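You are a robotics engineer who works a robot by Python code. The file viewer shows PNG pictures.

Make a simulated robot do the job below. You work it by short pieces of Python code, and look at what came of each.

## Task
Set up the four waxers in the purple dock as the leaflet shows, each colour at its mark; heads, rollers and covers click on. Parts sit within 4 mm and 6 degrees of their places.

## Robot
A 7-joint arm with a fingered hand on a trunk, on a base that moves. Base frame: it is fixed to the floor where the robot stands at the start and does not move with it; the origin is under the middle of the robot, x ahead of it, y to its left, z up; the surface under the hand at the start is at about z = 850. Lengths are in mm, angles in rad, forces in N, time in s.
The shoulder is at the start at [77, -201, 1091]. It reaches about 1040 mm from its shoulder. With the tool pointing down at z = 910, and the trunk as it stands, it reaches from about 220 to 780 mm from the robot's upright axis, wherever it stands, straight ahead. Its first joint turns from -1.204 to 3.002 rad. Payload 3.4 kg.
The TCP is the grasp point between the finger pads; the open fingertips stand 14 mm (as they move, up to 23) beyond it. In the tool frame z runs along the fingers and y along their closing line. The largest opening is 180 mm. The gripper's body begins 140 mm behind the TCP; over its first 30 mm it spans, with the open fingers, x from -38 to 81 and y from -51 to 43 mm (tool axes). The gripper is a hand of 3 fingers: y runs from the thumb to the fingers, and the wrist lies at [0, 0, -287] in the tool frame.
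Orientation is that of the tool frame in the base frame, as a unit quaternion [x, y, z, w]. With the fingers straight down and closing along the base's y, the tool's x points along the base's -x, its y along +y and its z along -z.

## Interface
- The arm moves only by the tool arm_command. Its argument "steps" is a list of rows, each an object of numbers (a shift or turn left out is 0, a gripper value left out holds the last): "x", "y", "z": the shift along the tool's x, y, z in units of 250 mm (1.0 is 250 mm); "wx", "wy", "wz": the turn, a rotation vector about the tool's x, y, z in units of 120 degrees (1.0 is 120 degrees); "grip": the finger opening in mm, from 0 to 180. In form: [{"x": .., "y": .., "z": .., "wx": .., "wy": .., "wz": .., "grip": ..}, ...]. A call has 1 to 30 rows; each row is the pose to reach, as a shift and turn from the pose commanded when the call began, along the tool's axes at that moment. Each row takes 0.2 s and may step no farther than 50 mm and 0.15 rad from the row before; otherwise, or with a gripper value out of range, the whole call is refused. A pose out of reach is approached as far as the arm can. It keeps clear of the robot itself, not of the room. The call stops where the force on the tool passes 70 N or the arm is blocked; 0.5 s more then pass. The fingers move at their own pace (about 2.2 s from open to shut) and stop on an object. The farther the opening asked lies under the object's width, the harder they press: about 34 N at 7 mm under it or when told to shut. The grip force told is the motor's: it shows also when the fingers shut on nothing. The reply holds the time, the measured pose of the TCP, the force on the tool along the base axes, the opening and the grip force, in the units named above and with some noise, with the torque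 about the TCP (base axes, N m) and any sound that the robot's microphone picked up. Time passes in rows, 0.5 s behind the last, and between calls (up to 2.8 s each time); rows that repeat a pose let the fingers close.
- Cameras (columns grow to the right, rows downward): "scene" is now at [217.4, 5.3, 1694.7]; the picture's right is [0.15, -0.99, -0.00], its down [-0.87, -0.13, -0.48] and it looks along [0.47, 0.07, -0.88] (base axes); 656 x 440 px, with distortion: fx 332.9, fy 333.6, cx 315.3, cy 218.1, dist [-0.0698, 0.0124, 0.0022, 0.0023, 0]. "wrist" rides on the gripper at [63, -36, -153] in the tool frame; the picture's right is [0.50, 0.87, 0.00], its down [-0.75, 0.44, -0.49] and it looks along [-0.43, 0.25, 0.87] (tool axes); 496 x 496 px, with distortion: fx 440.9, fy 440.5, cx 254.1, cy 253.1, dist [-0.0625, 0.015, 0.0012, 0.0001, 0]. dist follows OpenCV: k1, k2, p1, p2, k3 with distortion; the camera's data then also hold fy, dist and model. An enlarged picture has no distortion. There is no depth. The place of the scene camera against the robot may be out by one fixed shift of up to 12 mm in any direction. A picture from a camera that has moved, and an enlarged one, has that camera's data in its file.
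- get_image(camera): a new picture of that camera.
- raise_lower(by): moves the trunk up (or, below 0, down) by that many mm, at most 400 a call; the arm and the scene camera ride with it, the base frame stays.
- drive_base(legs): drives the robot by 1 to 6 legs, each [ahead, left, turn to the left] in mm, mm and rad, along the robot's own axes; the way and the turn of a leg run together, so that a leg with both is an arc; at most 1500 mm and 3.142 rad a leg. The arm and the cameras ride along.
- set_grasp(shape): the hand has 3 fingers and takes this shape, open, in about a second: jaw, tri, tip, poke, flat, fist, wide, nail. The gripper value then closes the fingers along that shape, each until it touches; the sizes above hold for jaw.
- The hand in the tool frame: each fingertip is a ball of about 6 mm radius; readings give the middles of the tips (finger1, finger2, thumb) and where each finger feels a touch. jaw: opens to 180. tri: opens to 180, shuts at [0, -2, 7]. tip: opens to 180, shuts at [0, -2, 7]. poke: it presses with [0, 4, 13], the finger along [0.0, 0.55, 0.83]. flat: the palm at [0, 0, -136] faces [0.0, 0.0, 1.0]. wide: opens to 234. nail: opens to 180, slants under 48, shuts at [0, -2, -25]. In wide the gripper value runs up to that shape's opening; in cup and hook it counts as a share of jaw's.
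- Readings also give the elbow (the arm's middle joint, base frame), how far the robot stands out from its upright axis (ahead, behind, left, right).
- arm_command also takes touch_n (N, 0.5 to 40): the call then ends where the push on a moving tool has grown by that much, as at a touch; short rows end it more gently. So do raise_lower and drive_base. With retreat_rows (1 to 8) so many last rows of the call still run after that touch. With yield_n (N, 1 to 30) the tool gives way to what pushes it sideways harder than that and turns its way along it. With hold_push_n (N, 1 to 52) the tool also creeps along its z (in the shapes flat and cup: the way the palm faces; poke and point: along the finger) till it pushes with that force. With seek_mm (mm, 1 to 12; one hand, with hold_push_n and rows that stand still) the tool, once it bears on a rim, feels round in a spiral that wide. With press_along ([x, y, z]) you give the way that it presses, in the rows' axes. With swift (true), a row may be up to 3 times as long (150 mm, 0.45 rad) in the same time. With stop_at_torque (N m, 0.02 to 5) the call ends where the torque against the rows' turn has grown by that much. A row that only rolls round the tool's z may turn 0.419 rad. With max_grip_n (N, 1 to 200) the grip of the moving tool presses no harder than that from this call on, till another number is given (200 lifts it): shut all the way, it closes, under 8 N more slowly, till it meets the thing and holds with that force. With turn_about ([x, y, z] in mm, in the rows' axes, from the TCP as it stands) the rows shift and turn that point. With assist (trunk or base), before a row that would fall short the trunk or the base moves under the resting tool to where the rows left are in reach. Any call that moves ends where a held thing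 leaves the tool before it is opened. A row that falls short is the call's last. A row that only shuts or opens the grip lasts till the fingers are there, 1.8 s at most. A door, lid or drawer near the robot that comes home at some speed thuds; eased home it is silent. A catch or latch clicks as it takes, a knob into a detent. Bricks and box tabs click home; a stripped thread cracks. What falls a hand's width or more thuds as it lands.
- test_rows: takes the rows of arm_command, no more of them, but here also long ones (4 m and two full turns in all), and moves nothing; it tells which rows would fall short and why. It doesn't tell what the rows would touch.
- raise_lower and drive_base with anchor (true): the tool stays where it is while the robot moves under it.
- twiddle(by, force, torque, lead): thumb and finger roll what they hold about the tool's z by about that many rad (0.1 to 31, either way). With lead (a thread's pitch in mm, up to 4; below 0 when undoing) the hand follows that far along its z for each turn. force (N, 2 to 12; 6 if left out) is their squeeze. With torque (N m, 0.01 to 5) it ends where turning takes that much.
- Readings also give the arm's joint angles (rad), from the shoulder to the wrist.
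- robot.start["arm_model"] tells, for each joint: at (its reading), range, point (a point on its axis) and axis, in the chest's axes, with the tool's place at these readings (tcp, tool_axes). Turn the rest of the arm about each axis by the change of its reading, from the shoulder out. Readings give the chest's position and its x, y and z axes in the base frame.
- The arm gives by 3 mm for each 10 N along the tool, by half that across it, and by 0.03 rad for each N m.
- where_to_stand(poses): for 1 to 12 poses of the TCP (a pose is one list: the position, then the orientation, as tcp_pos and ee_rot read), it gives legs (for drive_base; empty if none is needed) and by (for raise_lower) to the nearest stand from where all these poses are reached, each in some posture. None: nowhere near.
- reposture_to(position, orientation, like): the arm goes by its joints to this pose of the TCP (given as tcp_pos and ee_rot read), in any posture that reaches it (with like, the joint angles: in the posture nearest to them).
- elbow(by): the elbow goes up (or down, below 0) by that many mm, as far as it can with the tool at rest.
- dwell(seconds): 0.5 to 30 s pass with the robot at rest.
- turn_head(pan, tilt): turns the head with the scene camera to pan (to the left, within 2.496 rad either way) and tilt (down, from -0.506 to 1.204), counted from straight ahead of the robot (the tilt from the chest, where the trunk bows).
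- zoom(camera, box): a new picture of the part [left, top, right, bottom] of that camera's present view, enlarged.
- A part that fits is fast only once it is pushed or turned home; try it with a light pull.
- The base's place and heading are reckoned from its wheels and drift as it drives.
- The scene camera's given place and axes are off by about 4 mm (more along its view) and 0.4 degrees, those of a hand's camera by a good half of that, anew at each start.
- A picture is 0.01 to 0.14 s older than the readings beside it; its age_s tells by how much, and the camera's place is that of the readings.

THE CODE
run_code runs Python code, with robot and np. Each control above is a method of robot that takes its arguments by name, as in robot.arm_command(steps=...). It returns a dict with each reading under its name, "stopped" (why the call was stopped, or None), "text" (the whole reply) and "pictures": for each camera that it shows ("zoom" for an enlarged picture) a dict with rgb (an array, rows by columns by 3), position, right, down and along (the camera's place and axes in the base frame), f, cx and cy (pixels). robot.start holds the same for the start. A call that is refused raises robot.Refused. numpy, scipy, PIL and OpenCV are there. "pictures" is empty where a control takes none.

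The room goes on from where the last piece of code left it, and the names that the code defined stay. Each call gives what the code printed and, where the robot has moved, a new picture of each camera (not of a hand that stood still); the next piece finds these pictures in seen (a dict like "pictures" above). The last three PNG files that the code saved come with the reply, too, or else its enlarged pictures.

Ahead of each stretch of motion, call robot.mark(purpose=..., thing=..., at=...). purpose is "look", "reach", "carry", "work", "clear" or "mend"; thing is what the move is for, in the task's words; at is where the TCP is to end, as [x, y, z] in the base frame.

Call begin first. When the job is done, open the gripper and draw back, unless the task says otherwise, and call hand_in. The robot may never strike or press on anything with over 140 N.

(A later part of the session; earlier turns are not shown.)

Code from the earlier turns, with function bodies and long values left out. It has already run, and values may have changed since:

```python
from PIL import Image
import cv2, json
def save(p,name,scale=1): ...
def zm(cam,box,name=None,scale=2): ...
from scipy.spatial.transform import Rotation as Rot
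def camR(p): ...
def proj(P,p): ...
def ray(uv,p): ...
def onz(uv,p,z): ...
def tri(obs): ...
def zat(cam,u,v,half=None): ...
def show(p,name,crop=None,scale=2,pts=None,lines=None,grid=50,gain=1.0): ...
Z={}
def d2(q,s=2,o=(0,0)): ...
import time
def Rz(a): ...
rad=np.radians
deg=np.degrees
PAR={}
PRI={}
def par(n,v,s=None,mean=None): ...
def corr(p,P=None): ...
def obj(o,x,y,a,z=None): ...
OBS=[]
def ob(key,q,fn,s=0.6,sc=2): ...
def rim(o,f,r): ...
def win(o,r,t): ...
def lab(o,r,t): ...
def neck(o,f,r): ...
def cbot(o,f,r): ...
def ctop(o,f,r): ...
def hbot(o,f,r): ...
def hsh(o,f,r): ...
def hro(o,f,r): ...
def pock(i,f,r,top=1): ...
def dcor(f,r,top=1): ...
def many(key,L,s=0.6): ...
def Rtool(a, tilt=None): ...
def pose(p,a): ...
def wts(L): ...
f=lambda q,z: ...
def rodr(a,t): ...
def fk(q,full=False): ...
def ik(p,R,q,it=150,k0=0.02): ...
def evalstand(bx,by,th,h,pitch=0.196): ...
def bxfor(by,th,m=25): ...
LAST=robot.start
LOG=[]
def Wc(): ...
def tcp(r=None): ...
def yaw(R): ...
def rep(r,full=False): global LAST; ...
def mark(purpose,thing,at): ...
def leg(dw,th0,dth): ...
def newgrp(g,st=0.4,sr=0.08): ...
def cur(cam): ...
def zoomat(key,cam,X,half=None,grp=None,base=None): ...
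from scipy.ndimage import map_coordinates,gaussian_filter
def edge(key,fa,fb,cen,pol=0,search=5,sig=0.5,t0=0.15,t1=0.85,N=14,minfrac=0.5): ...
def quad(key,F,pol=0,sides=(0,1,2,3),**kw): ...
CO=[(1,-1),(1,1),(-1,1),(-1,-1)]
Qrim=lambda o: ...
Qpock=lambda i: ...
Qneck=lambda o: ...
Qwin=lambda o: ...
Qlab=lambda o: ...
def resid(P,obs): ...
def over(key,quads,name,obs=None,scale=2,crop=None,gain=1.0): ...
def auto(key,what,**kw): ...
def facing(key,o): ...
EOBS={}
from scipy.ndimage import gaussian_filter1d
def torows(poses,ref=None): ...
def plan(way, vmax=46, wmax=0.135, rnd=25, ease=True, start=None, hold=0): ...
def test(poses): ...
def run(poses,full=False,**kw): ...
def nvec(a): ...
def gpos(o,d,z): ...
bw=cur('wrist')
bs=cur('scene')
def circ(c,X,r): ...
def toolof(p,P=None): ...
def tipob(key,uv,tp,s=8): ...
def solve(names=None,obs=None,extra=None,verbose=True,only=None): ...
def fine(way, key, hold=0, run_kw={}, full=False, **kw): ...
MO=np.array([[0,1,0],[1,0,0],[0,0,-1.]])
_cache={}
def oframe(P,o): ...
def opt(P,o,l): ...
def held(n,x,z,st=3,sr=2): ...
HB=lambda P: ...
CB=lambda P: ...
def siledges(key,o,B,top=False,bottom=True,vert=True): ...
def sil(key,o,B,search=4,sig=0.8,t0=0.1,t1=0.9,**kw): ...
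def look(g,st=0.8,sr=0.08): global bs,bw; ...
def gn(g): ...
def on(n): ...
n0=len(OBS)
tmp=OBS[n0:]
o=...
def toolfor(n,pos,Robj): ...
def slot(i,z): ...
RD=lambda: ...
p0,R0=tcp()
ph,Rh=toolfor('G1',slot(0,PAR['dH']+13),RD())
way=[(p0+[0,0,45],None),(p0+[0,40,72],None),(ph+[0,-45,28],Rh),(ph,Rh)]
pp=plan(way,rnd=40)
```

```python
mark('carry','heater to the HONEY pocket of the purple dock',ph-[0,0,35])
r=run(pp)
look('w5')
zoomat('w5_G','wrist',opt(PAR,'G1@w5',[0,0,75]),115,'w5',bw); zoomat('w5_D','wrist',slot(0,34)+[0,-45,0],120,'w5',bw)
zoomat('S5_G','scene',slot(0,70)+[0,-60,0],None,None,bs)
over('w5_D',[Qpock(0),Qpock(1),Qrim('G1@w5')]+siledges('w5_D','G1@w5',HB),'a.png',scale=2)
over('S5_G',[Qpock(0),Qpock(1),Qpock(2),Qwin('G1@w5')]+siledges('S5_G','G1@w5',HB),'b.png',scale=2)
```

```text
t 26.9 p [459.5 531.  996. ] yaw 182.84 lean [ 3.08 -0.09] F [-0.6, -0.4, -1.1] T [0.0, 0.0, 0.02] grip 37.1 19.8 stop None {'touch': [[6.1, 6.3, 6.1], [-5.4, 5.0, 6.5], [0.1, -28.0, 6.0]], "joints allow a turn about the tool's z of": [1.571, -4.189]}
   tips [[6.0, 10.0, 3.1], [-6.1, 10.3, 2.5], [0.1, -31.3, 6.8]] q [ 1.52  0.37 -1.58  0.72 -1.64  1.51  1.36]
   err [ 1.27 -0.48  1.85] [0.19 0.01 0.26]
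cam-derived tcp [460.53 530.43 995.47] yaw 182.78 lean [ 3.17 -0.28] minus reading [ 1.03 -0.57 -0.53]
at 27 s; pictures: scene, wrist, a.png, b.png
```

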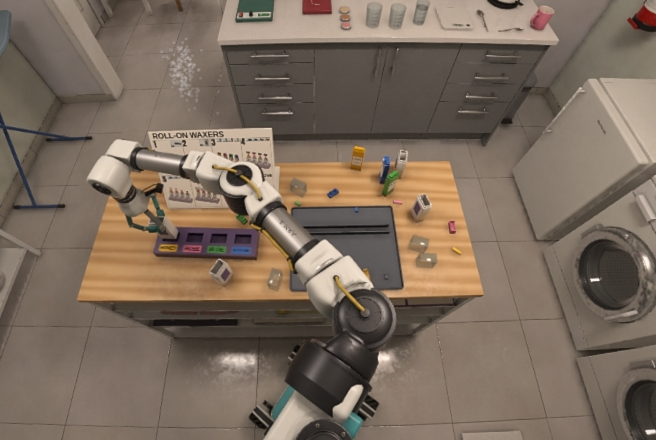

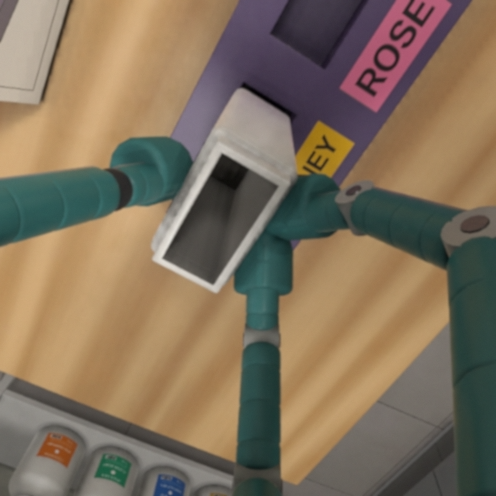

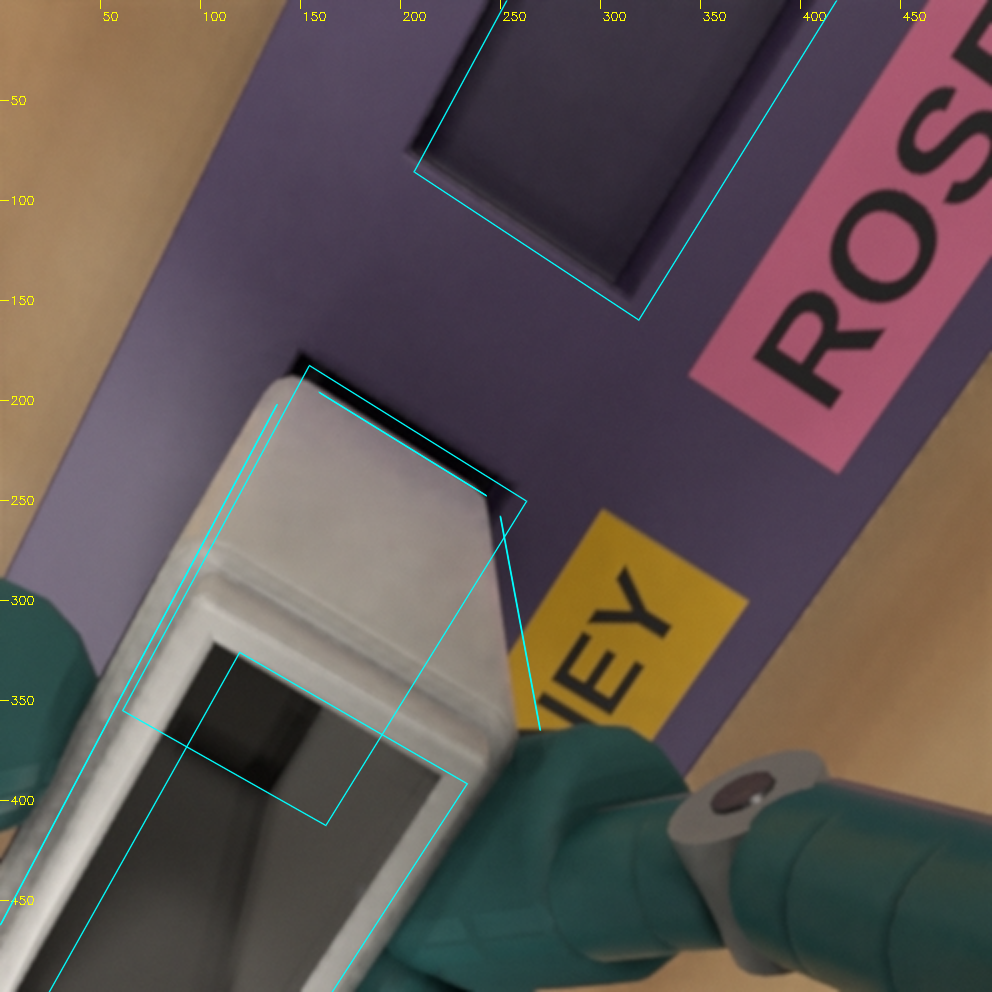

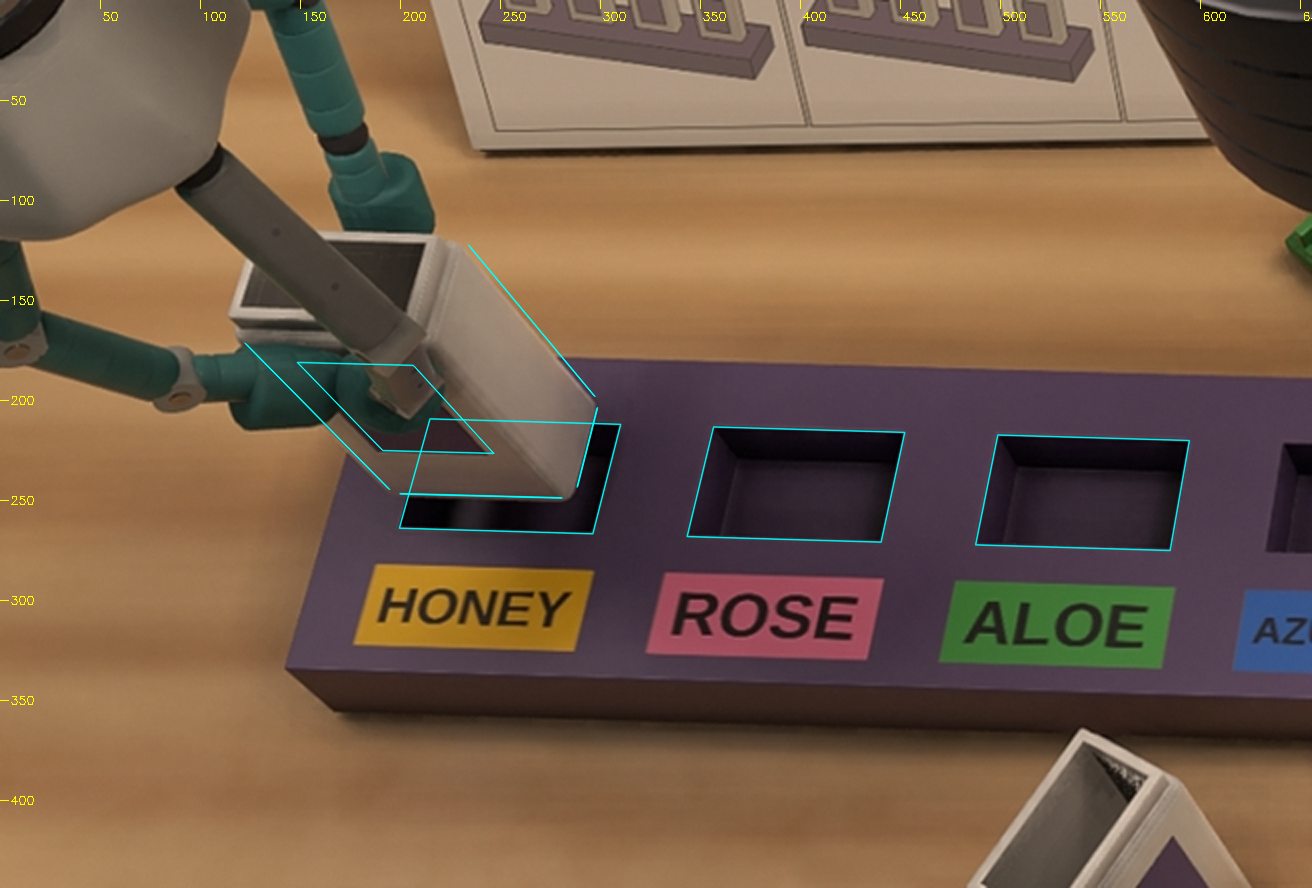

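```python
par('lx0',14,10);par('lx1',43,10);par('lw',66,10)
def dlab(i,f,r): return lambda P:opt(P,'D',[P['lx1'] if f>0 else P['lx0'],(i-1.5)*P['dP']+r*P['lw']/2,P['dH']])
Qdlab=lambda i:[dlab(i,*c) for c in CO]
Qdock=[dcor(*c) for c in CO]
newgrp('S5',1.5,0.1); Z['S5_G']['grp']='S5'
for k,X in dict(dockR=(480,290,884),far=(790,-200,930),H3=(636,-380,880),covR=(480,-420,870),mid=(690,20,870),rb=(660,-210,860),hy=(390,-150,860),c2=(350,200,880),rose=(584,230,900)).items(): zoomat('S5_'+k,'scene',X,None,'S5',bs)
many('s_dockL',[((265,432),dlab(0,-1,-1)),((543,463),dlab(0,-1,1)),((501,574),dlab(0,1,1)),((220,541),dlab(0,1,-1))])
solve(['lx0','lx1','lw'])
for k,ii in [('s_dockL',(0,1,2)),('s_dockR',(2,3)),('S2_dockL',(0,1,2)),('S2_dockR',(1,2,3)),('S5_G',(0,1,2)),('S5_dockR',(1,2,3))]:
    EOBS[k+'_lab']=sum([quad(k,Qdlab(i),0,search=3) for i in ii],[])
EOBS['S5_G']=auto('S5_G',['p1','p2'],search=3); EOBS['S5_dockR']=auto('S5_dockR',['p1','p2','p3','H1'],search=3)
EOBS['S5_far']=auto('S5_far',['H4','Cy','Cg'],search=4); EOBS['S5_H3']=auto('S5_H3',['H3'],search=4); EOBS['S5_rose']=auto('S5_rose',['Cp'],search=4); EOBS['S5_c2']=auto('S5_c2',['H1'],search=4)
many('w5_D',[((603,508),dlab(0,-1,1)),((749,602),dlab(0,1,1)),((688,375),dlab(1,-1,-1)),((837,474),dlab(1,1,-1)),((404,151),pock(1,-1,-1)),((630,300),pock(1,1,-1)),((299,350),pock(0,-1,1))],1)
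Dn=['D_x','D_y','D_a','lx0','lx1','lw','dH','dP','dWp','dTp','dO']
solve(gn('w5')+gn('S5')+['lx0','lx1','lw'],verbose=False)
zoomat('w5_E','wrist',slot(1,34),110,'w5',bw)
EOBS['w5_D']=quad('w5_D',Qdlab(1),0,search=3,sides=(0,2,3))+quad('w5_D',Qdlab(0),0,search=3,sides=(1,))+quad('w5_D',Qpock(0),1,search=3,sides=(1,))
EOBS['w5_E']=quad('w5_E',Qdlab(1),0,search=3)+quad('w5_E',Qpock(1),1,search=3,sides=(0,2))
t=time.time(); solve(only=('D_','w','zt','d','l','gw5','gS5','H','C','S')); print(time.time()-t)
```

```text
n 740 rms 0.63 bad [(60, 's_far', [-2.1, 3.8]), (153, 'w_dock', [-3.8, 1.2]), (664, 's_H3', [-4.7, 0.0]), (665, 's_H3', [-4.1, 0.0]), (672, 'S2_H3', [-4.9, 0.0]), (673, 'S2_H3', [-4.9, 0.0]), (688, 'S2_H1', [3.3, 0.0]), (700, 'w_rose', [4.8, 0.0]), (701, 'w_rose', [3.6, 0.0]), (705, 'w_honey', [-3.0, 0.0]), (707, 'w_honey', [-4.0, 0.0]), (715, 's_rose', [3.0, 0.0])]
lx0=18.20(0.32) lx1=44.20(0.31) lw=65.33(0.50)
n 1011 rms 0.56 bad [(60, 's_far', [-2.2, 3.7]), (148, 'w_dock', [-2.5, -3.8]), (153, 'w_dock', [-3.9, 1.1]), (281, 'S2_far', [-3.1, 0.0]), (282, 'S2_far', [-3.3, 0.0]), (671, 's_H3', [-3.7, 0.0]), (672, 's_H3', [-3.3, 0.0]), (679, 'S2_H3', [-4.1, 0.0]), (680, 'S2_H3', [-4.2, 0.0]), (695, 'S2_H1', [3.7, 0.0]), (707, 'w_rose', [3.4, 0.0]), (714, 'w_honey', [-3.9, 0.0])]
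wtx=0.96(0.43) wrx=0.02(0.07) wty=-0.22(0.41) wry=-0.04(0.08) wtz=1.78(0.98) wrz=0.02(0.10) zt=852.03(1.29) dL=358.99(0.70) dD=103.23(0.30) dH=35.30(0.28) dWp=57.81(0.12) dTp=36.02(0.08) dP=86.04(0.16) dO=-11.71(0.13) dB=12.64(0.48) D_x=463.87(0.78) D_y=401.76(0.82) D_a=182.43(0.10) H1_x=346.81(0.74) H1_y=315.89(0.77) H1_a=245.93(0.16) H2_x=487.63(0.80) H2_y=-47.72(0.72) H2_a=200.91(0.11) H2_z=4.55(0.41) H3_x=639.31(1.24) H3_y=-347.15(1.12) H3_a=109.22(0.18) H4_x=829.78(1.33) H4_y=-282.35(1.19) H4_a=81.64(0.21) Cp_x=582.41(0.72) Cp_y=204.56(0.72) Cp_a=200.80(0.16) Cy_x=840.08(1.14) Cy_y=-116.62(1.05) Cy_a=170.01(0.22) Cb_x=792.57(1.22) Cb_y=-218.99(1.10) Cb_a=92.97(0.62) Cg_x=732.40(1.17) Cg_y=-239.59(1.05) Cg_a=222.05(0.27) Stx=-5.59(1.28) Srx=0.10(0.05) Sty=0.95(1.29) Sry=-0.27(0.06) Stz=-1.74(1.75) Srz=-0.00(0.09) gw5_tx=-0.29(0.76) gw5_rx=0.01(0.08) gw5_ty=-0.03(0.75) gw5_ry=-0.01(0.08) gw5_tz=-1.20(0.70) gw5_rz=0.00(0.07) lx0=18.25(0.14) lx1=43.98(0.16) lw=65.08(0.13) gS5_tx=0.12(0.68) gS5_rx=0.00(0.03) gS5_ty=-0.12(0.62) gS5_ry=0.01(0.04) gS5_tz=0.08(0.42) gS5_rz=-0.00(0.02)
35.36002445220947
at 27 s; pictures: 107_zoom.png, 108_zoom.png, 109_zoom.png
```

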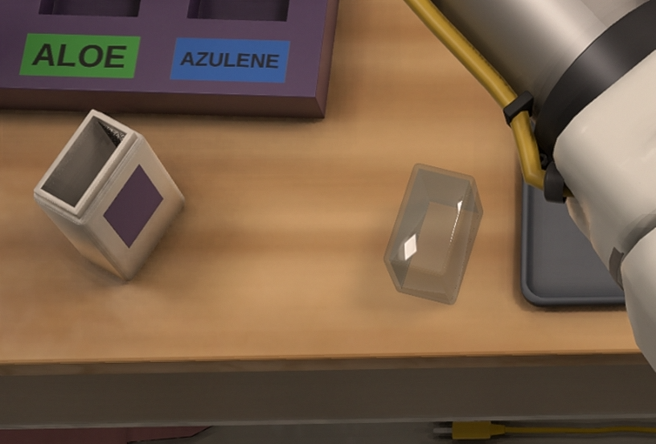

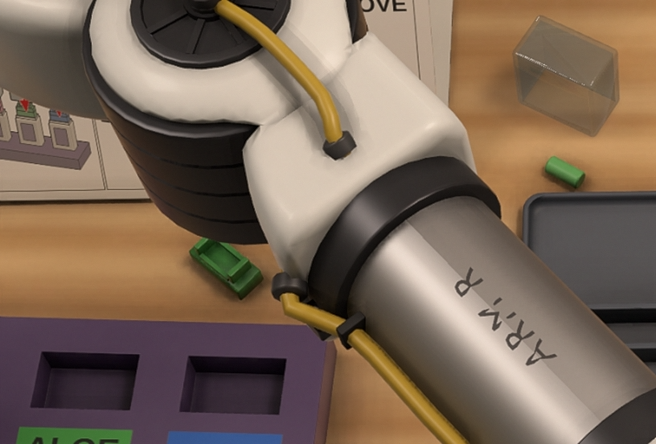

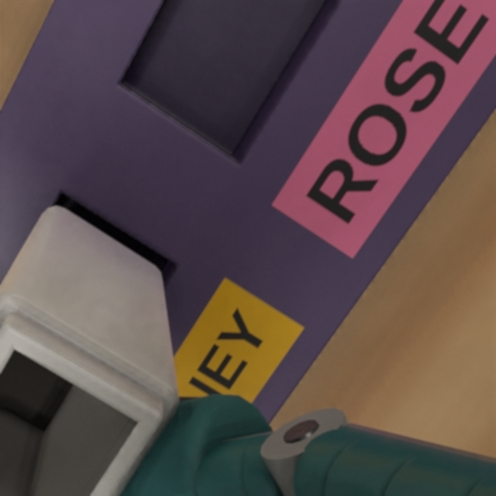

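```python
del EOBS['S5_rose']
def fitheater(n,g,wk,sk=None,searches=(18,7,3),show_=True):
    o=n+'@'+g
    for s in searches:
        ob_=quad(wk,Qrim(o),1,search=s)
        if s<10:
            ob_+=sil(wk,o,HB,search=s+2)
            if sk: ob_+=sil(sk,o,HB,search=min(s,4),sig=0.7)
        for k in on(n): PRI[k]=(PAR[k],3 if k[-2]=='_' and k[-1] in 'xyz' else (0.5 if s>10 and k[-2]=='r' else 3))
        solve(on(n),ob_,verbose=s==searches[-1])
    if show_:
        a=over(wk,[Qrim(o)]+siledges(wk,o,HB),None,ob_,scale=1.3)
        if sk:
            u,v=proj(opt(PAR,o,[0,0,50]),corr(Z[sk]))[0]
            b=over(sk,[Qwin(o)]+siledges(sk,o,HB),None,ob_,scale=3,crop=(u-107,v-107,u+107,v+107)); a=hcat([a,b])
        Image.fromarray(a).save('a.png')
    return ob_
def hcat(L):
    H=max(i.shape[0] for i in L); return np.hstack([np.pad(i,((0,H-i.shape[0]),(0,0),(0,0))) for i in L])
def relslot(o,i):
    p,R=oframe(PAR,o); d=RD().T@(p-slot(i,PAR['dH'])); w=deg(Rot.from_matrix(RD().T@R).as_rotvec()); print('rel to pocket top: pos',d,'rot',w); return d,w
o=fitheater('G1','w5','w5_G','S5_G'); relslot('G1@w5',0)
```

```text
n 20 rms 1.09 bad [(11, 'w5_G', [-4.4, 0.0])]
G1_x=-7.88(0.13) G1_y=-0.73(0.16) G1_z=-95.31(0.25) G1_a=-2.08(0.17) G1_rx=-0.07(0.08) G1_ry=-0.33(0.09)
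rel to pocket top: pos [-3.24  0.26 12.21] rot [ 0.3   2.84 -1.74]
at 27 s; pictures: a.png
```

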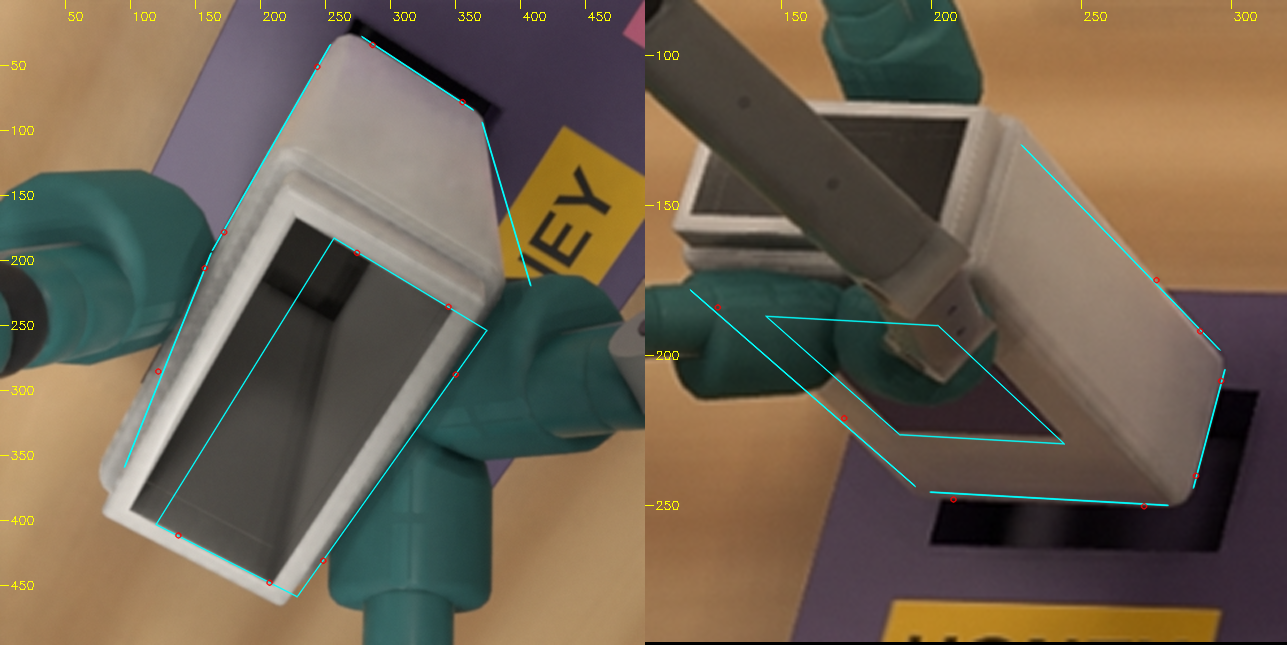

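```python
def findrim(key,o,thr=None):
    p=Z[key]; c=corr(p); F=Qrim(o); uv=proj([f(PAR) for f in F],c); cen=uv.mean(0)
    g=gaussian_filter(np.asarray(p['rgb']).astype(float).mean(2),1.0)
    m=np.zeros(g.shape,np.uint8); cv2.fillPoly(m,[np.round(cen+(uv-cen)*1.5).astype(np.int32)],1)
    m2=np.zeros(g.shape,np.uint8); cv2.fillPoly(m2,[np.round(cen+(uv-cen)*0.5).astype(np.int32)],1)
    hi=np.percentile(g[m>0],90); lo=np.percentile(g[m2>0],75)
    t=lo+0.55*(hi-lo) if thr is None else thr
    n,lb=cv2.connectedComponents((g<t).astype(np.uint8),connectivity=4)
    l=np.bincount(lb[(m2>0)&(lb>0)]).argmax()
    cnt=max(cv2.findContours((lb==l).astype(np.uint8),cv2.RETR_EXTERNAL,cv2.CHAIN_APPROX_NONE)[0],key=len)[:,0,:].astype(float)
    A=cv2.getPerspectiveTransform(uv.astype(np.float32),np.float32(CO)); q=cv2.perspectiveTransform(cnt[None].astype(np.float32),A)[0]
    pts=[cnt[np.argmax(q@np.array(cc))] for cc in CO]
    ar=cv2.contourArea(np.float32(pts))/cv2.contourArea(np.float32(uv))
    if not 0.8<ar<1.25: print('findrim: area ratio',ar); return []
    return [(key,pt,f,2.0) for pt,f in zip(pts,F)]
def fitheater(n,g,wk,sk=None,searches=(10,5,3),show_=True):
    o=n+'@'+g; ob_=findrim(wk,o)
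    for k in on(n): PRI[k]=(PAR[k],1 if k[-2]=='r' or k[-1]=='z' else 4)
    solve(on(n),ob_,verbose=False)
    for s in searches:
        ob_=quad(wk,Qrim(o),1,search=min(s,4))+sil(wk,o,HB,search=s+1)
        if sk: ob_+=sil(sk,o,HB,search=min(s,3),sig=0.7)
        for k in on(n): PRI[k]=(PAR[k],3)
        solve(on(n),ob_,verbose=s==searches[-1])
    if show_:
        a=over(wk,[Qrim(o)]+siledges(wk,o,HB),None,ob_,scale=1.2)
        if sk:
            u,v=proj(opt(PAR,o,[0,0,50]),corr(Z[sk]))[0]
            b=over(sk,[Qwin(o),Qrim(o)]+siledges(sk,o,HB),None,ob_,scale=2.7,crop=(u-110,v-110,u+110,v+110)); a=hcat([a,b])
        Image.fromarray(a).save('a.png')
    return ob_
PAR.update(G1_x=-7,G1_a=0,G1_ry=-3,G1_rx=-0.4)
o=fitheater('G1','w5','w5_G','S5_G'); relslot('G1@w5',0)
```

```text
n 22 rms 0.47 bad []
G1_x=-6.91(0.16) G1_y=-0.91(0.13) G1_z=-95.59(0.20) G1_a=-0.81(0.13) G1_rx=-0.14(0.07) G1_ry=-3.09(0.09)
rel to pocket top: pos [-2.29  0.09 11.87] rot [ 0.28  0.07 -0.48]
at 27 s; pictures: a.png
```

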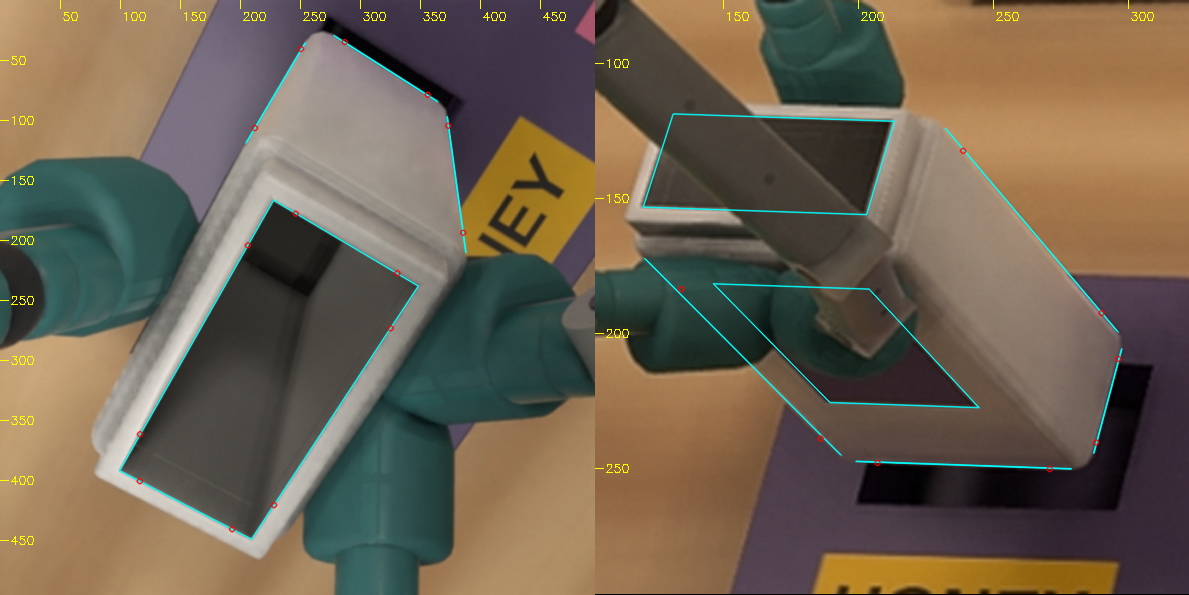

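```python
def seq(T,way,step=5):
    # straight pieces with short rows
    out=[]; p,R=T
    for w in way:
        q=np.array(w[0],float); Rn=R if w[1] is None else w[1]; st=w[2] if len(w)>2 else step
        n=max(1,int(np.ceil(np.linalg.norm(q-p)/st))); rv=Rot.from_matrix(R.T@Rn).as_rotvec()
        out+=[(p+(q-p)*k/n,R@Rot.from_rotvec(rv*k/n).as_matrix(),w[3] if len(w)>3 else None) for k in range(1,n+1)]; p,R=q,Rn
    return out
def go(T,pp,full=False,**kw):
    off=T[0]-tcp()[0]; r=robot.arm_command(steps=torows(pp,T),**kw); rep(r,full); print('   err',tcp()[0]+off-pp[-1][0]); return r
T=toolof(Z['w5'])
a,Ra=toolfor('G1',slot(0,PAR['dH']+5),RD()); b,_=toolfor('G1',slot(0,PAR['dB']-3),RD())
mark('carry','heater into the HONEY pocket',b)
r=go(T,seq(T,[(a,Ra,3),(b,Ra,4)]),touch_n=5); print(r['text'][:200])
```

```text
t 30.0 p [456.5 530.6 961.9] yaw 182.84 lean [ 2.92 -0.09] F [-0.6, -0.2, 0.8] T [0.01, -0.01, -0.01] grip 37.7 19.9 stop stopped in row 11: the force on the tool changed by as much as was asked; the commanded pose now lies on the row's line, as far along as the tool got {'touch': [[5.3, 5.0, 5.9], [-6.5, 4.7, 5.4], [0.6, -28.7, 6.5]], "joints allow a turn about the tool's z of": [1.571, -4.189], 'stopped in row 11': "the force on the tool changed by as much as was asked; the commanded pose now lies on the row's line, as far along as the tool got"}
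   tips [[4.9, 9.1, 3.0], [-6.4, 8.9, 2.7], [-0.9, -32.1, 7.1]] q [ 1.48  0.37 -1.58  0.72 -1.65  1.46  1.36]
   err [-0.85  0.17  3.41]
time_s: 30.0
tcp_pos: [456.5, 530.6, 961.9]
ee_rot: [0.724, -0.689, 0.019, -0.017]
force: [-0.6, -0.2, 0.8]
ft_torque: [0.01, -0.01, -0.01]
grip_width: 37.7
gripper_force: 19.9
shape: jaw
fingertips:
at 30 s; pictures: scene, wrist
```

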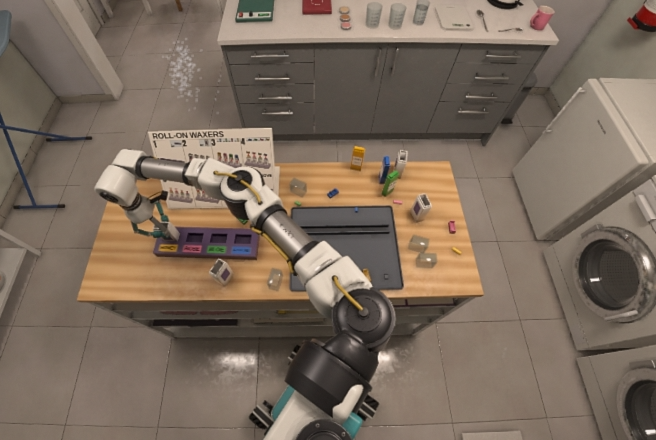

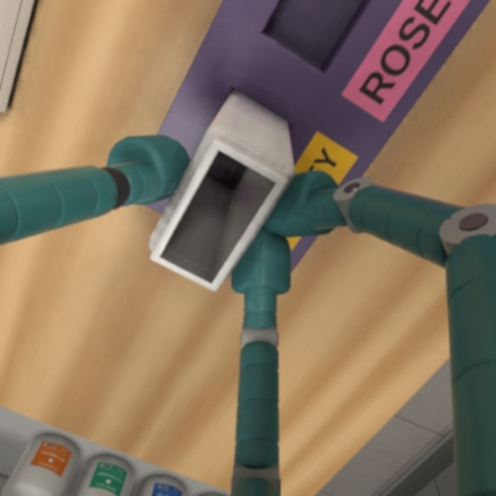

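```python
def rep(r,full=False):
    global LAST
    LAST=r; LOG.append({k:v for k,v in r.items() if k!='pictures'})
    p,R=tcp(r)
    if full: print(r['text']); return r
    extra={k:v for k,v in r.items() if k not in robot.start and k!='pictures' and not k.startswith('joints allow') and not k.startswith('stopped in')}
    print('t',r['time_s'],'p',p,'yaw %.2f'%yaw(R),'lean',deg(R[:2,2]),'F',r['force'],'T',r['ft_torque'],'grip',r['grip_width'],r['gripper_force'],'stop',(r['stopped'] or '')[:110],extra if extra else '')
    print('   tips',r['fingertips'],'q',np.array(r['joint angles']))
    return r
def release(op,up,thing):
    p0,R0=tcp(); mark('clear',thing,p0+[0,0,up])
    return rep(robot.arm_command(steps=[{'grip':op}]))
p0,R0=tcp()
release(68,50,'heater in the HONEY pocket')
g=gpos('H1',9.5,1010); mark('reach','heater in front of the dock',gpos('H1',9.5,949))
r=run(plan([(p0+[0,0,45],None,68),(p0+[-15,-30,65],Rtool(190),68),(g+[0,0,8],PAR['H1_a'],72),(g,None,72)],rnd=30))
def seeheater(g,o):
    look(g); zoomat(g+'_H','wrist',opt(PAR,o,[0,0,85]),90,g,bw)
    k=g+'_H'; ob_=findrim(k,o)
    for n in on(o)[:]: 
        if n[-1]!='z': PRI[n]=(PAR[n],3)
    solve([n for n in on(o) if n[-1]!='z'],ob_,verbose=False)
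    for s in (5,3):
        ob_=quad(k,Qrim(o),1,search=s)+sil(k,o,HB,search=s+1)
        solve([n for n in on(o) if n[-1]!='z']+gn(g),ob_,verbose=s==3,only=(o,'g%s_t'%g))
    over(k,[Qrim(o)]+siledges(k,o,HB),'a.png',ob_,scale=1)
print([PAR[n] for n in on('H1')]); seeheater('w6','H1')
```

```text
t 31.7 p [454.7 530.7 960.3] yaw 182.85 lean [ 3.16 -0.16] F [0.0, 1.2, -0.1] T [-0.02, -0.01, 0.0] grip 67.8 0.0 stop  {'mean force': [0.11, -0.1, 0.08]}
   tips [[34.9, 19.9, 7.6], [-34.8, 20.6, 7.2], [0.4, -40.4, 7.4]] q [ 1.48  0.36 -1.58  0.71 -1.65  1.46  1.36]
t 34.4 p [ 344.4  306.3 1009.2] yaw 246.35 lean [-0.11  0.02] F [-0.2, -0.6, -0.3] T [0.0, -0.02, 0.0] grip 71.3 0.0 stop  
   tips [[36.9, 21.4, 8.5], [-35.6, 20.4, 7.4], [0.8, -42.0, 7.2]] q [ 1.5   0.91 -1.56  1.83 -1.63  1.54  0.82]
   err [ 1.47 -0.92 -0.8 ] [0.02 0.11 0.42]
[346.80812483834274, 315.8945890798662, 245.9273885294806]
cam-derived tcp [ 345.6   306.25 1011.56] yaw 246.26 lean [0.02 0.16] minus reading [ 1.2  -0.05  2.36]
n 16 rms 0.63 bad []
H1_x=348.24(0.82) H1_y=317.20(0.81) H1_a=245.97(0.16) gw6_tx=-0.10(0.78) gw6_ty=-0.09(0.78) gw6_tz=-1.03(0.29)
at 34 s; pictures: scene, wrist, a.png
```

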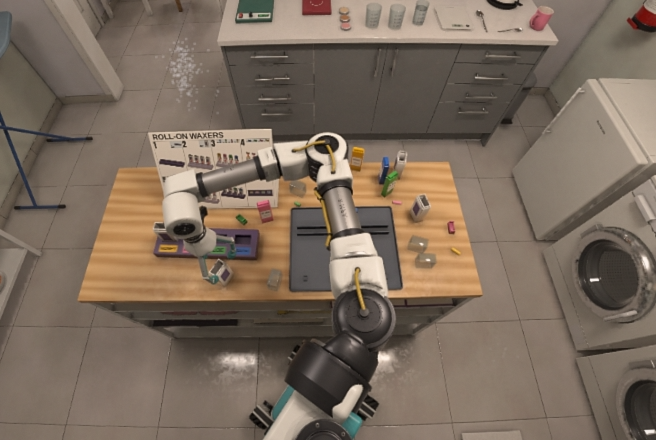

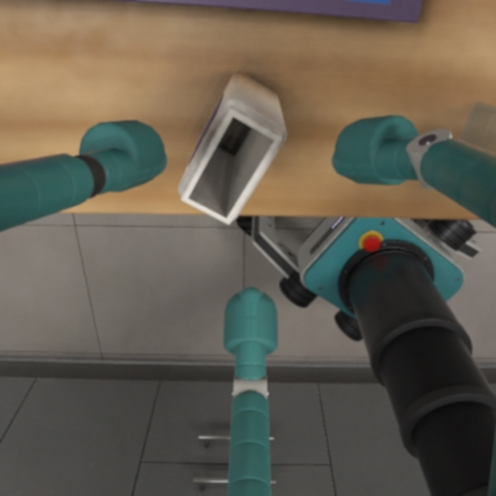

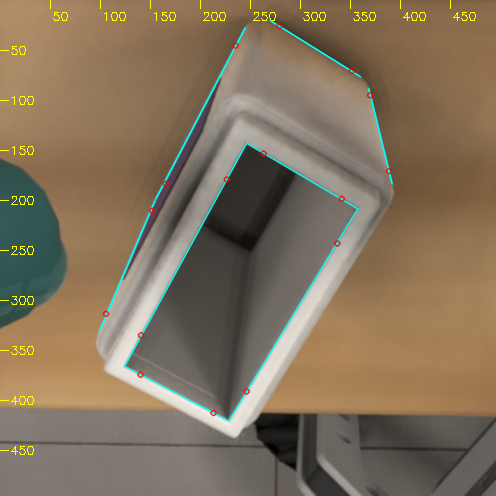

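```python
def grab(g,o,d,z,op,thing,force=20,vmax=25):
    T=toolof(Z[g]); q=gpos(o,d,z); a=PAR[o+'_a']
    mark('reach',thing,q)
    pp=plan([(np.r_[q[:2],T[0][2]-18],a,op),(q,None,op)],start=T,vmax=vmax,rnd=10)
    r=go(T,pp)
    if r['stopped']: return r
    return rep(robot.arm_command(steps=[{'grip':0},{'grip':0}],max_grip_n=force))
def seeheld(g,n,scene=None):
    look(g); zoomat(g+'_G','wrist',opt(PAR,n+'@'+g,[0,0,78]),115,g,bw)
    return fitheater(n,g,g+'_G',scene)
r=grab('w6','H1',9.5,949,68,'heater in front of the dock')
held('G2',-9.5,-97); o=seeheld('w7','G2')
```

```text
t 35.6 p [341.9 307.3 948.7] yaw 245.76 lean [-0.36 -0.04] F [-0.2, 0.1, -0.6] T [-0.05, -0.02, 0.0] grip 67.0 0.0 stop  
   tips [[34.7, 20.0, 6.6], [-34.6, 20.5, 6.4], [0.7, -39.8, 7.3]] q [ 1.41  0.9  -1.59  1.8  -1.71  1.45  0.82]
   err [-1.24 -1.15  0.96]
t 37.2 p [343.6 307.8 948.4] yaw 245.76 lean [-0.36 -0.04] F [-1.1, 0.2, -0.4] T [-0.01, -0.01, 0.0] grip 42.5 17.2 stop  {'mean force': [-0.25, 0.25, 0.06], 'touch': [None, [-18.5, 7.3, 7.1], [0.4, -26.1, 8.1]]}
   tips [[26.0, 15.1, 7.1], [-19.9, 13.2, 7.7], [0.7, -31.0, 8.6]] q [ 1.41  0.9  -1.59  1.8  -1.71  1.45  0.82]
cam-derived tcp [344.39 308.59 949.57] yaw 245.60 lean [-0.14  0.12] minus reading [0.79 0.79 1.17]
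n 16 rms 0.82 bad [(13, 'w7_G', [-3.1, 0.0])]
G2_x=-8.90(0.16) G2_y=0.38(0.15) G2_z=-97.39(0.23) G2_a=-0.65(0.14) G2_rx=0.11(0.08) G2_ry=-0.33(0.09)
at 37 s; pictures: scene, wrist, a.png
```

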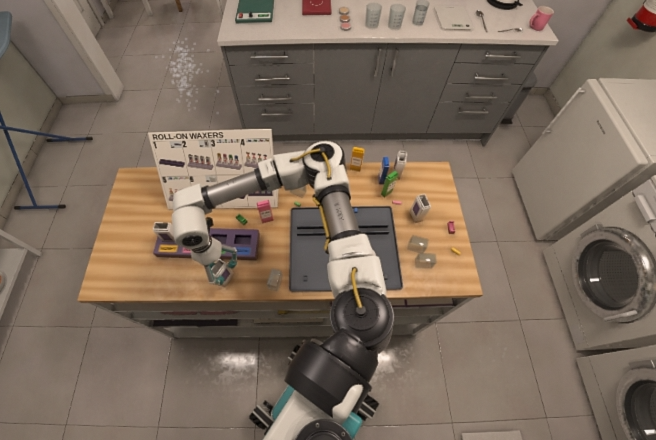

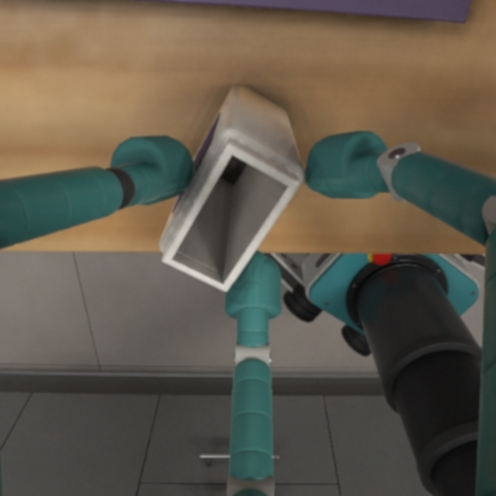

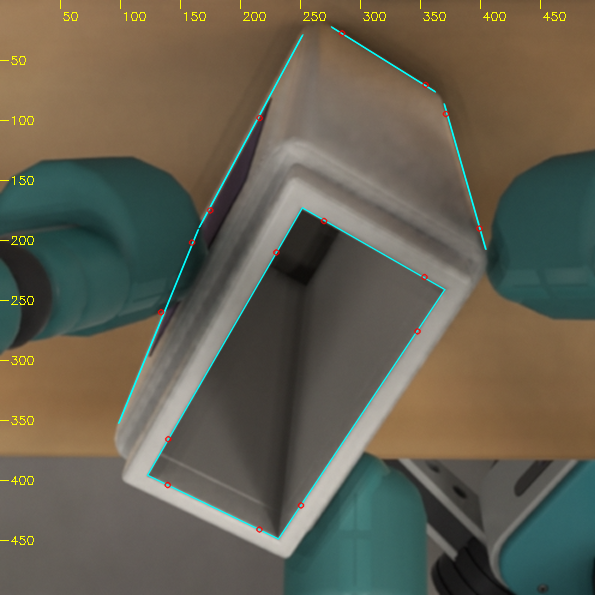

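```python
r=rep(robot.dwell(seconds=0.8))
o=seeheld('w8','G2')
```

```text
t 38.0 p [343.6 307.8 948. ] yaw 245.76 lean [-0.36 -0.04] F [0.0, 0.3, 0.1] T [0.03, 0.0, -0.01] grip 38.0 20.1 stop  {'mean force': [-0.08, -0.15, 0.12], 'touch': [[8.5, 6.4, 4.7], [-4.1, 7.2, 5.6], [-0.1, -27.1, 6.1]]}
   tips [[9.2, 9.6, 2.8], [-4.5, 11.4, 3.1], [0.4, -29.8, 6.7]] q [ 1.41  0.9  -1.59  1.8  -1.71  1.45  0.82]
cam-derived tcp [344.38 308.66 949.17] yaw 245.59 lean [-0.15  0.11] minus reading [0.78 0.86 1.17]
n 14 rms 0.59 bad []
G2_x=-6.19(0.20) G2_y=0.65(0.14) G2_z=-94.97(0.22) G2_a=3.62(0.15) G2_rx=-0.84(0.08) G2_ry=-2.98(0.11)
at 38 s; pictures: scene, wrist, a.png
```

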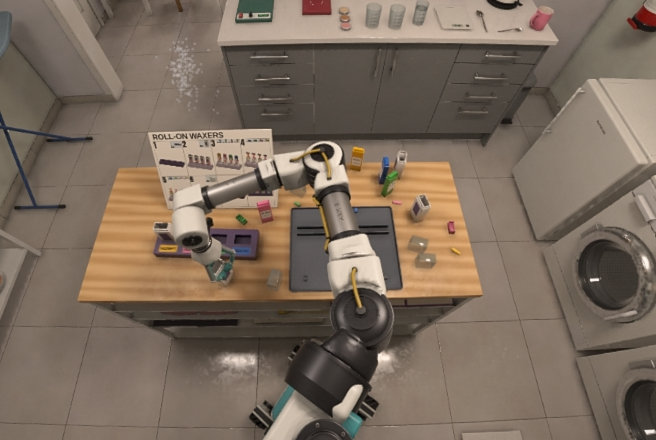

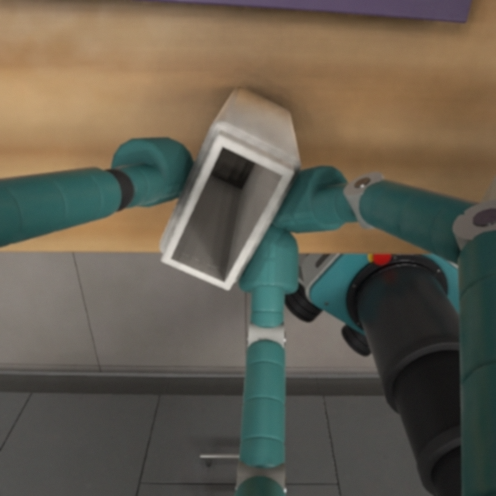

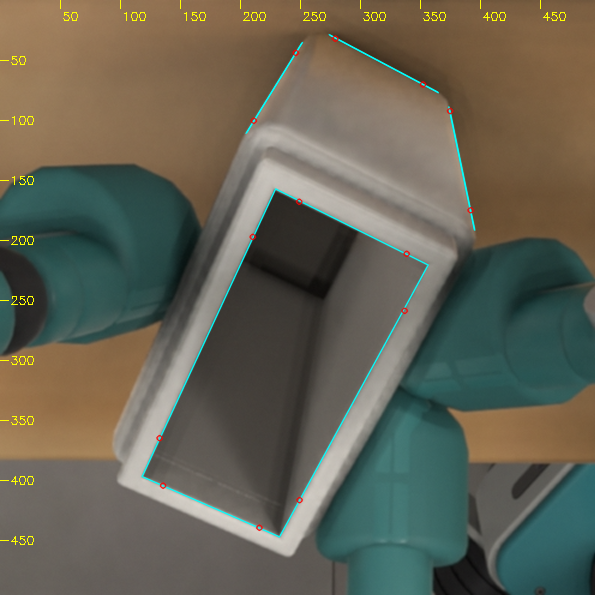

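```python
import inspect
def plan(way,vmax=46,wmax=0.135,rnd=25,ease=True,start=None,hold=0,tail=(0.8,0.45,0.17,0.04)):
    p0,R0=tcp() if start is None else start
    Ps=[p0];Rs=[R0];G=[None]
    for w in way:
        Ps.append(np.array(w[0],float)); r=w[1]
        Rs.append(Rs[-1] if r is None else (Rtool(r) if np.isscalar(r) else r)); G.append(w[2] if len(w)>2 else None)
    L=[max(np.linalg.norm(Ps[i+1]-Ps[i])/vmax,np.linalg.norm(Rot.from_matrix(Rs[i].T@Rs[i+1]).as_rotvec())/wmax,1e-3) for i in range(len(way))]
    S=np.r_[0,np.cumsum(L)]; tot=S[-1]
    ss=np.linspace(0,tot,max(50,int(tot*40)))
    X=np.stack([np.interp(ss,S,np.array(Ps)[:,k]) for k in range(3)],1)
    rv=[np.zeros(3)]
    for R in Rs[1:]:
        v=Rot.from_matrix(R0.T@R).as_rotvec(); n=np.linalg.norm(v)
        if n>1e-6:
            v2=v*(1-2*np.pi/n)
            if np.linalg.norm(v2-rv[-1])<np.linalg.norm(v-rv[-1]): v=v2
        rv.append(v)
    V=np.stack([np.interp(ss,S,np.array(rv)[:,k]) for k in range(3)],1)
    Y=np.c_[X,V]
    if rnd and len(way)>1:
        sg=rnd/vmax/2/(ss[1]-ss[0]); m=min(int(4*sg)+1,len(Y)-1)
        Yp=np.r_[2*Y[0]-Y[m:0:-1],Y,2*Y[-1]-Y[-2:-m-2:-1]]; Y=gaussian_filter1d(Yp,sg,axis=0,mode='nearest')[m:m+len(Y)]; Y[-1]=np.r_[X[-1],V[-1]]
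    w=np.array([0.5]+[1]*int(max(0,np.ceil(tot-0.5-sum(tail))))+list(tail))
    s=np.cumsum(w)/w.sum()*tot; out=[]
    for si in s:
        y=np.array([np.interp(si,ss,Y[:,k]) for k in range(6)]); seg=min(np.searchsorted(S,si-1e-9),len(way))
        out.append((y[:3],R0@Rot.from_rotvec(y[3:]).as_matrix(),G[max(seg,1)]))
    return out+[out[-1]]*hold
def seedock(g,i,sfree,wfree=None):
    # register both cameras on the dock's marks
    newgrp('S'+g,1.5,0.1)
    zoomat(g+'_D','wrist',slot(i,35)+RD()@[15,35,0],125,g,bw); zoomat('S'+g,'scene',slot(i,60)+[0,-20 if i<2 else 30,0],None,'S'+g,bs)
    for s in (8,3):
        ow=sum([quad(g+'_D',Qdlab(j),0,search=s,sides=(0,1,2) if j==i else (0,2,3)) for j in (i,i+1) if j<4],[])
        ow+=quad(g+'_D',Qdock,0,search=s,sides=(1,) if i==3 else (),t0=0.05,t1=0.95)
        c=(i+0.9)/4.2+0.02
        for a,b in ((Qdock[0],Qdock[1]),(Qdock[3],Qdock[2])): ow+=edge(g+'_D',a,b,lambda P:opt(P,'D',[0,(i-1.5)*86,35]),0,search=s,t0=c-0.08,t1=min(0.99,c+0.14))
        if s<5 and wfree: ow+=quad(g+'_D',Qpock(i),1,search=s,sides=(1,))
        os_=sum([quad('S'+g,Qdlab(j),0,search=min(s,5)) for j in range(4)],[])+sum([quad('S'+g,Qpock(j),1,search=min(s,4)) for j in sfree],[])
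        solve(gn(g)+gn('S'+g),ow+os_,verbose=s<5,only=('g%s_'%g,))
    EOBS[g+'_D']=ow; EOBS['S'+g]=os_
    return ow
def hoverheater(n,i,g,sfree):
    look(g); ow=seedock(g,i,sfree,True)
    zoomat(g+'_G','wrist',opt(PAR,n+'@'+g,[0,0,78]),115,g,bw)
    fitheater(n,g,g+'_G','S'+g); relslot(n+'@'+g,i)
    over(g+'_D',[Qpock(i),Qdlab(i),Qdlab(min(3,i+1)),Qdock],'b.png',ow,scale=1.2)
PAR['G2_x']=-7.2; PAR['G2_a']=2
p0,R0=tcp(); ph,Rh=toolfor('G2',slot(1,PAR['dH']+13),RD())
mark('carry','heater to the ROSE pocket of the purple dock',ph-[0,0,35])
r=run(plan([(p0+[0,0,45],None),(p0+[15,10,68],Rtool(236)@(Rtool(246).T@R0)),(ph+[-10,-15,22],Rh),(ph,Rh)],rnd=30))
hoverheater('G2',1,'w9',[2,3])
```

```text
t 41.1 p [460.7 448.3 995.7] yaw 180.59 lean [ 3.25 -0.79] F [0.0, 0.1, -1.2] T [0.01, 0.02, 0.0] grip 39.4 20.1 stop  {'touch': [[10.1, 3.5, 4.6], [-4.6, 4.7, 6.6], [0.6, -30.8, 6.6]]}
   tips [[10.3, 7.6, 2.9], [-5.3, 9.9, 4.2], [0.0, -31.3, 5.8]] q [ 1.5   0.63 -1.53  1.14 -1.69  1.55  1.55]
   err [-0.91  1.11  0.92] [ 0.02 -0.26  0.14]
cam-derived tcp [462.   447.32 995.99] yaw 180.72 lean [ 3.28 -0.98] minus reading [ 1.3  -0.98  0.29]
n 66 rms 0.45 bad [(0, 'w9_D', [3.7, 0.0])]
gw9_tx=-0.22(0.34) gw9_ty=-0.38(0.34) gw9_tz=-1.05(0.31) gw9_rx=-0.01(0.07) gw9_ry=0.01(0.07) gw9_rz=-0.01(0.05)
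n 22 rms 0.37 bad []
G2_x=-10.32(0.15) G2_y=0.41(0.12) G2_z=-95.35(0.20) G2_a=3.86(0.13) G2_rx=-1.04(0.07) G2_ry=-1.97(0.08)
rel to pocket top: pos [-3.77  0.42 13.01] rot [0.05 1.29 2.12]
at 41 s; pictures: scene, wrist, a.png, b.png
```

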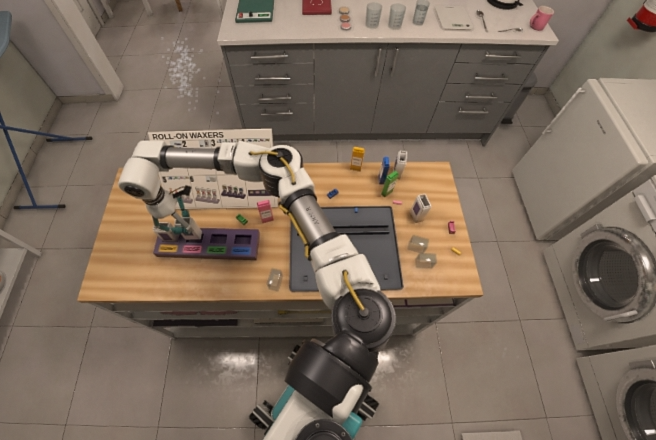

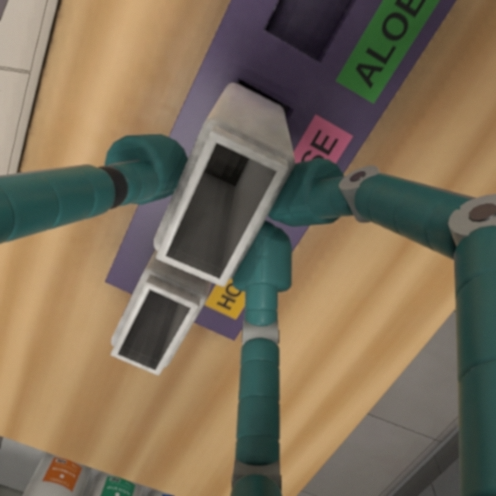

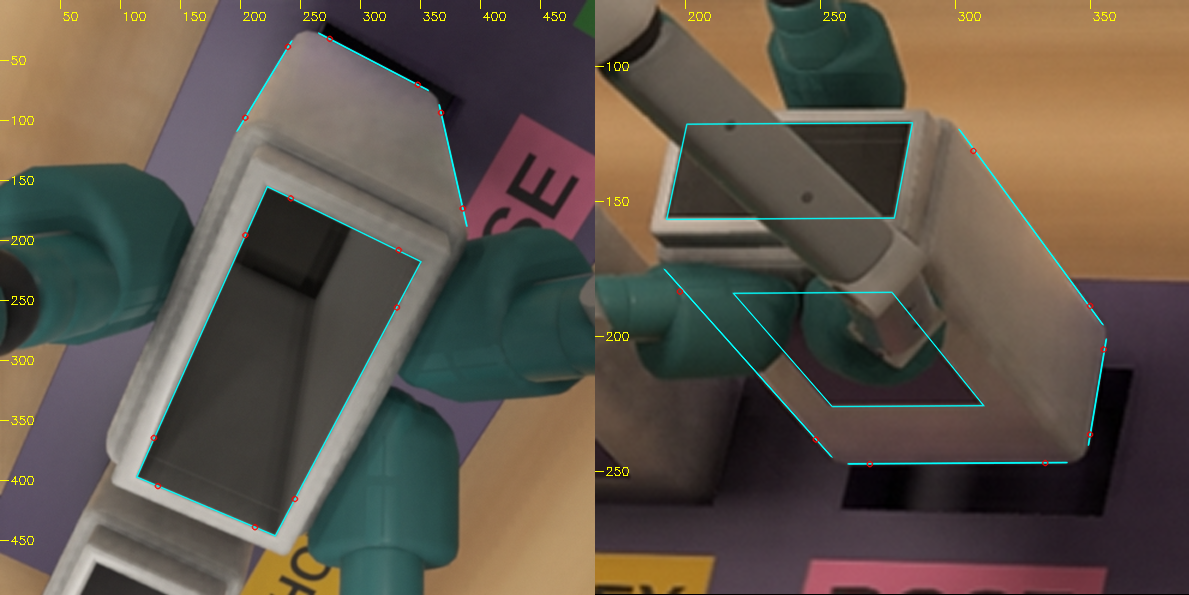

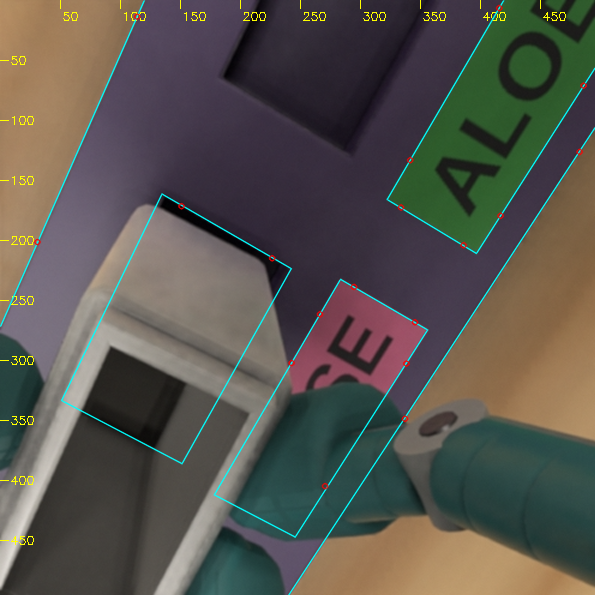

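```python
def insertheater(n,i,g,name,bias=0.2):
    T=toolof(Z[g]); bb=RD()@[bias,0,0]
    a,Ra=toolfor(n,slot(i,PAR['dH']+7)+bb,RD()); b,_=toolfor(n,slot(i,PAR['dB']-3)+bb,RD())
    mark('carry','heater into the %s pocket'%name,b)
    z0=tcp()[0][2]; h=oframe(PAR,n+'@'+g)[0][2]-slot(i,PAR['dH'])[2]
    r=go(T,seq(T,[(a,Ra,4),(b,Ra,4)]),touch_n=5); d=h-(z0-tcp()[0][2]); print('bottom relative to dock top',d); return d
d=insertheater('G2',1,'w9','ROSE')
```

```text
t 44.0 p [459.6 448.3 961. ] yaw 178.56 lean [ 1.85 -1.08] F [-0.2, -0.2, -1.4] T [0.03, 0.04, -0.03] grip 39.3 20.0 stop stopped in row 11: the force on the tool changed by as much as was asked; the commanded pose now lies on the r {'touch': [[9.9, 3.8, 4.8], [-5.1, 5.3, 6.8], [0.5, -29.9, 6.1]]}
   tips [[10.3, 7.6, 2.9], [-5.3, 9.9, 4.2], [0.0, -31.3, 5.8]] q [ 1.44  0.61 -1.54  1.09 -1.69  1.5   1.56]
   err [ 0.66 -0.8   3.63]
bottom relative to dock top -21.68957754456119
at 44 s; pictures: scene, wrist
```

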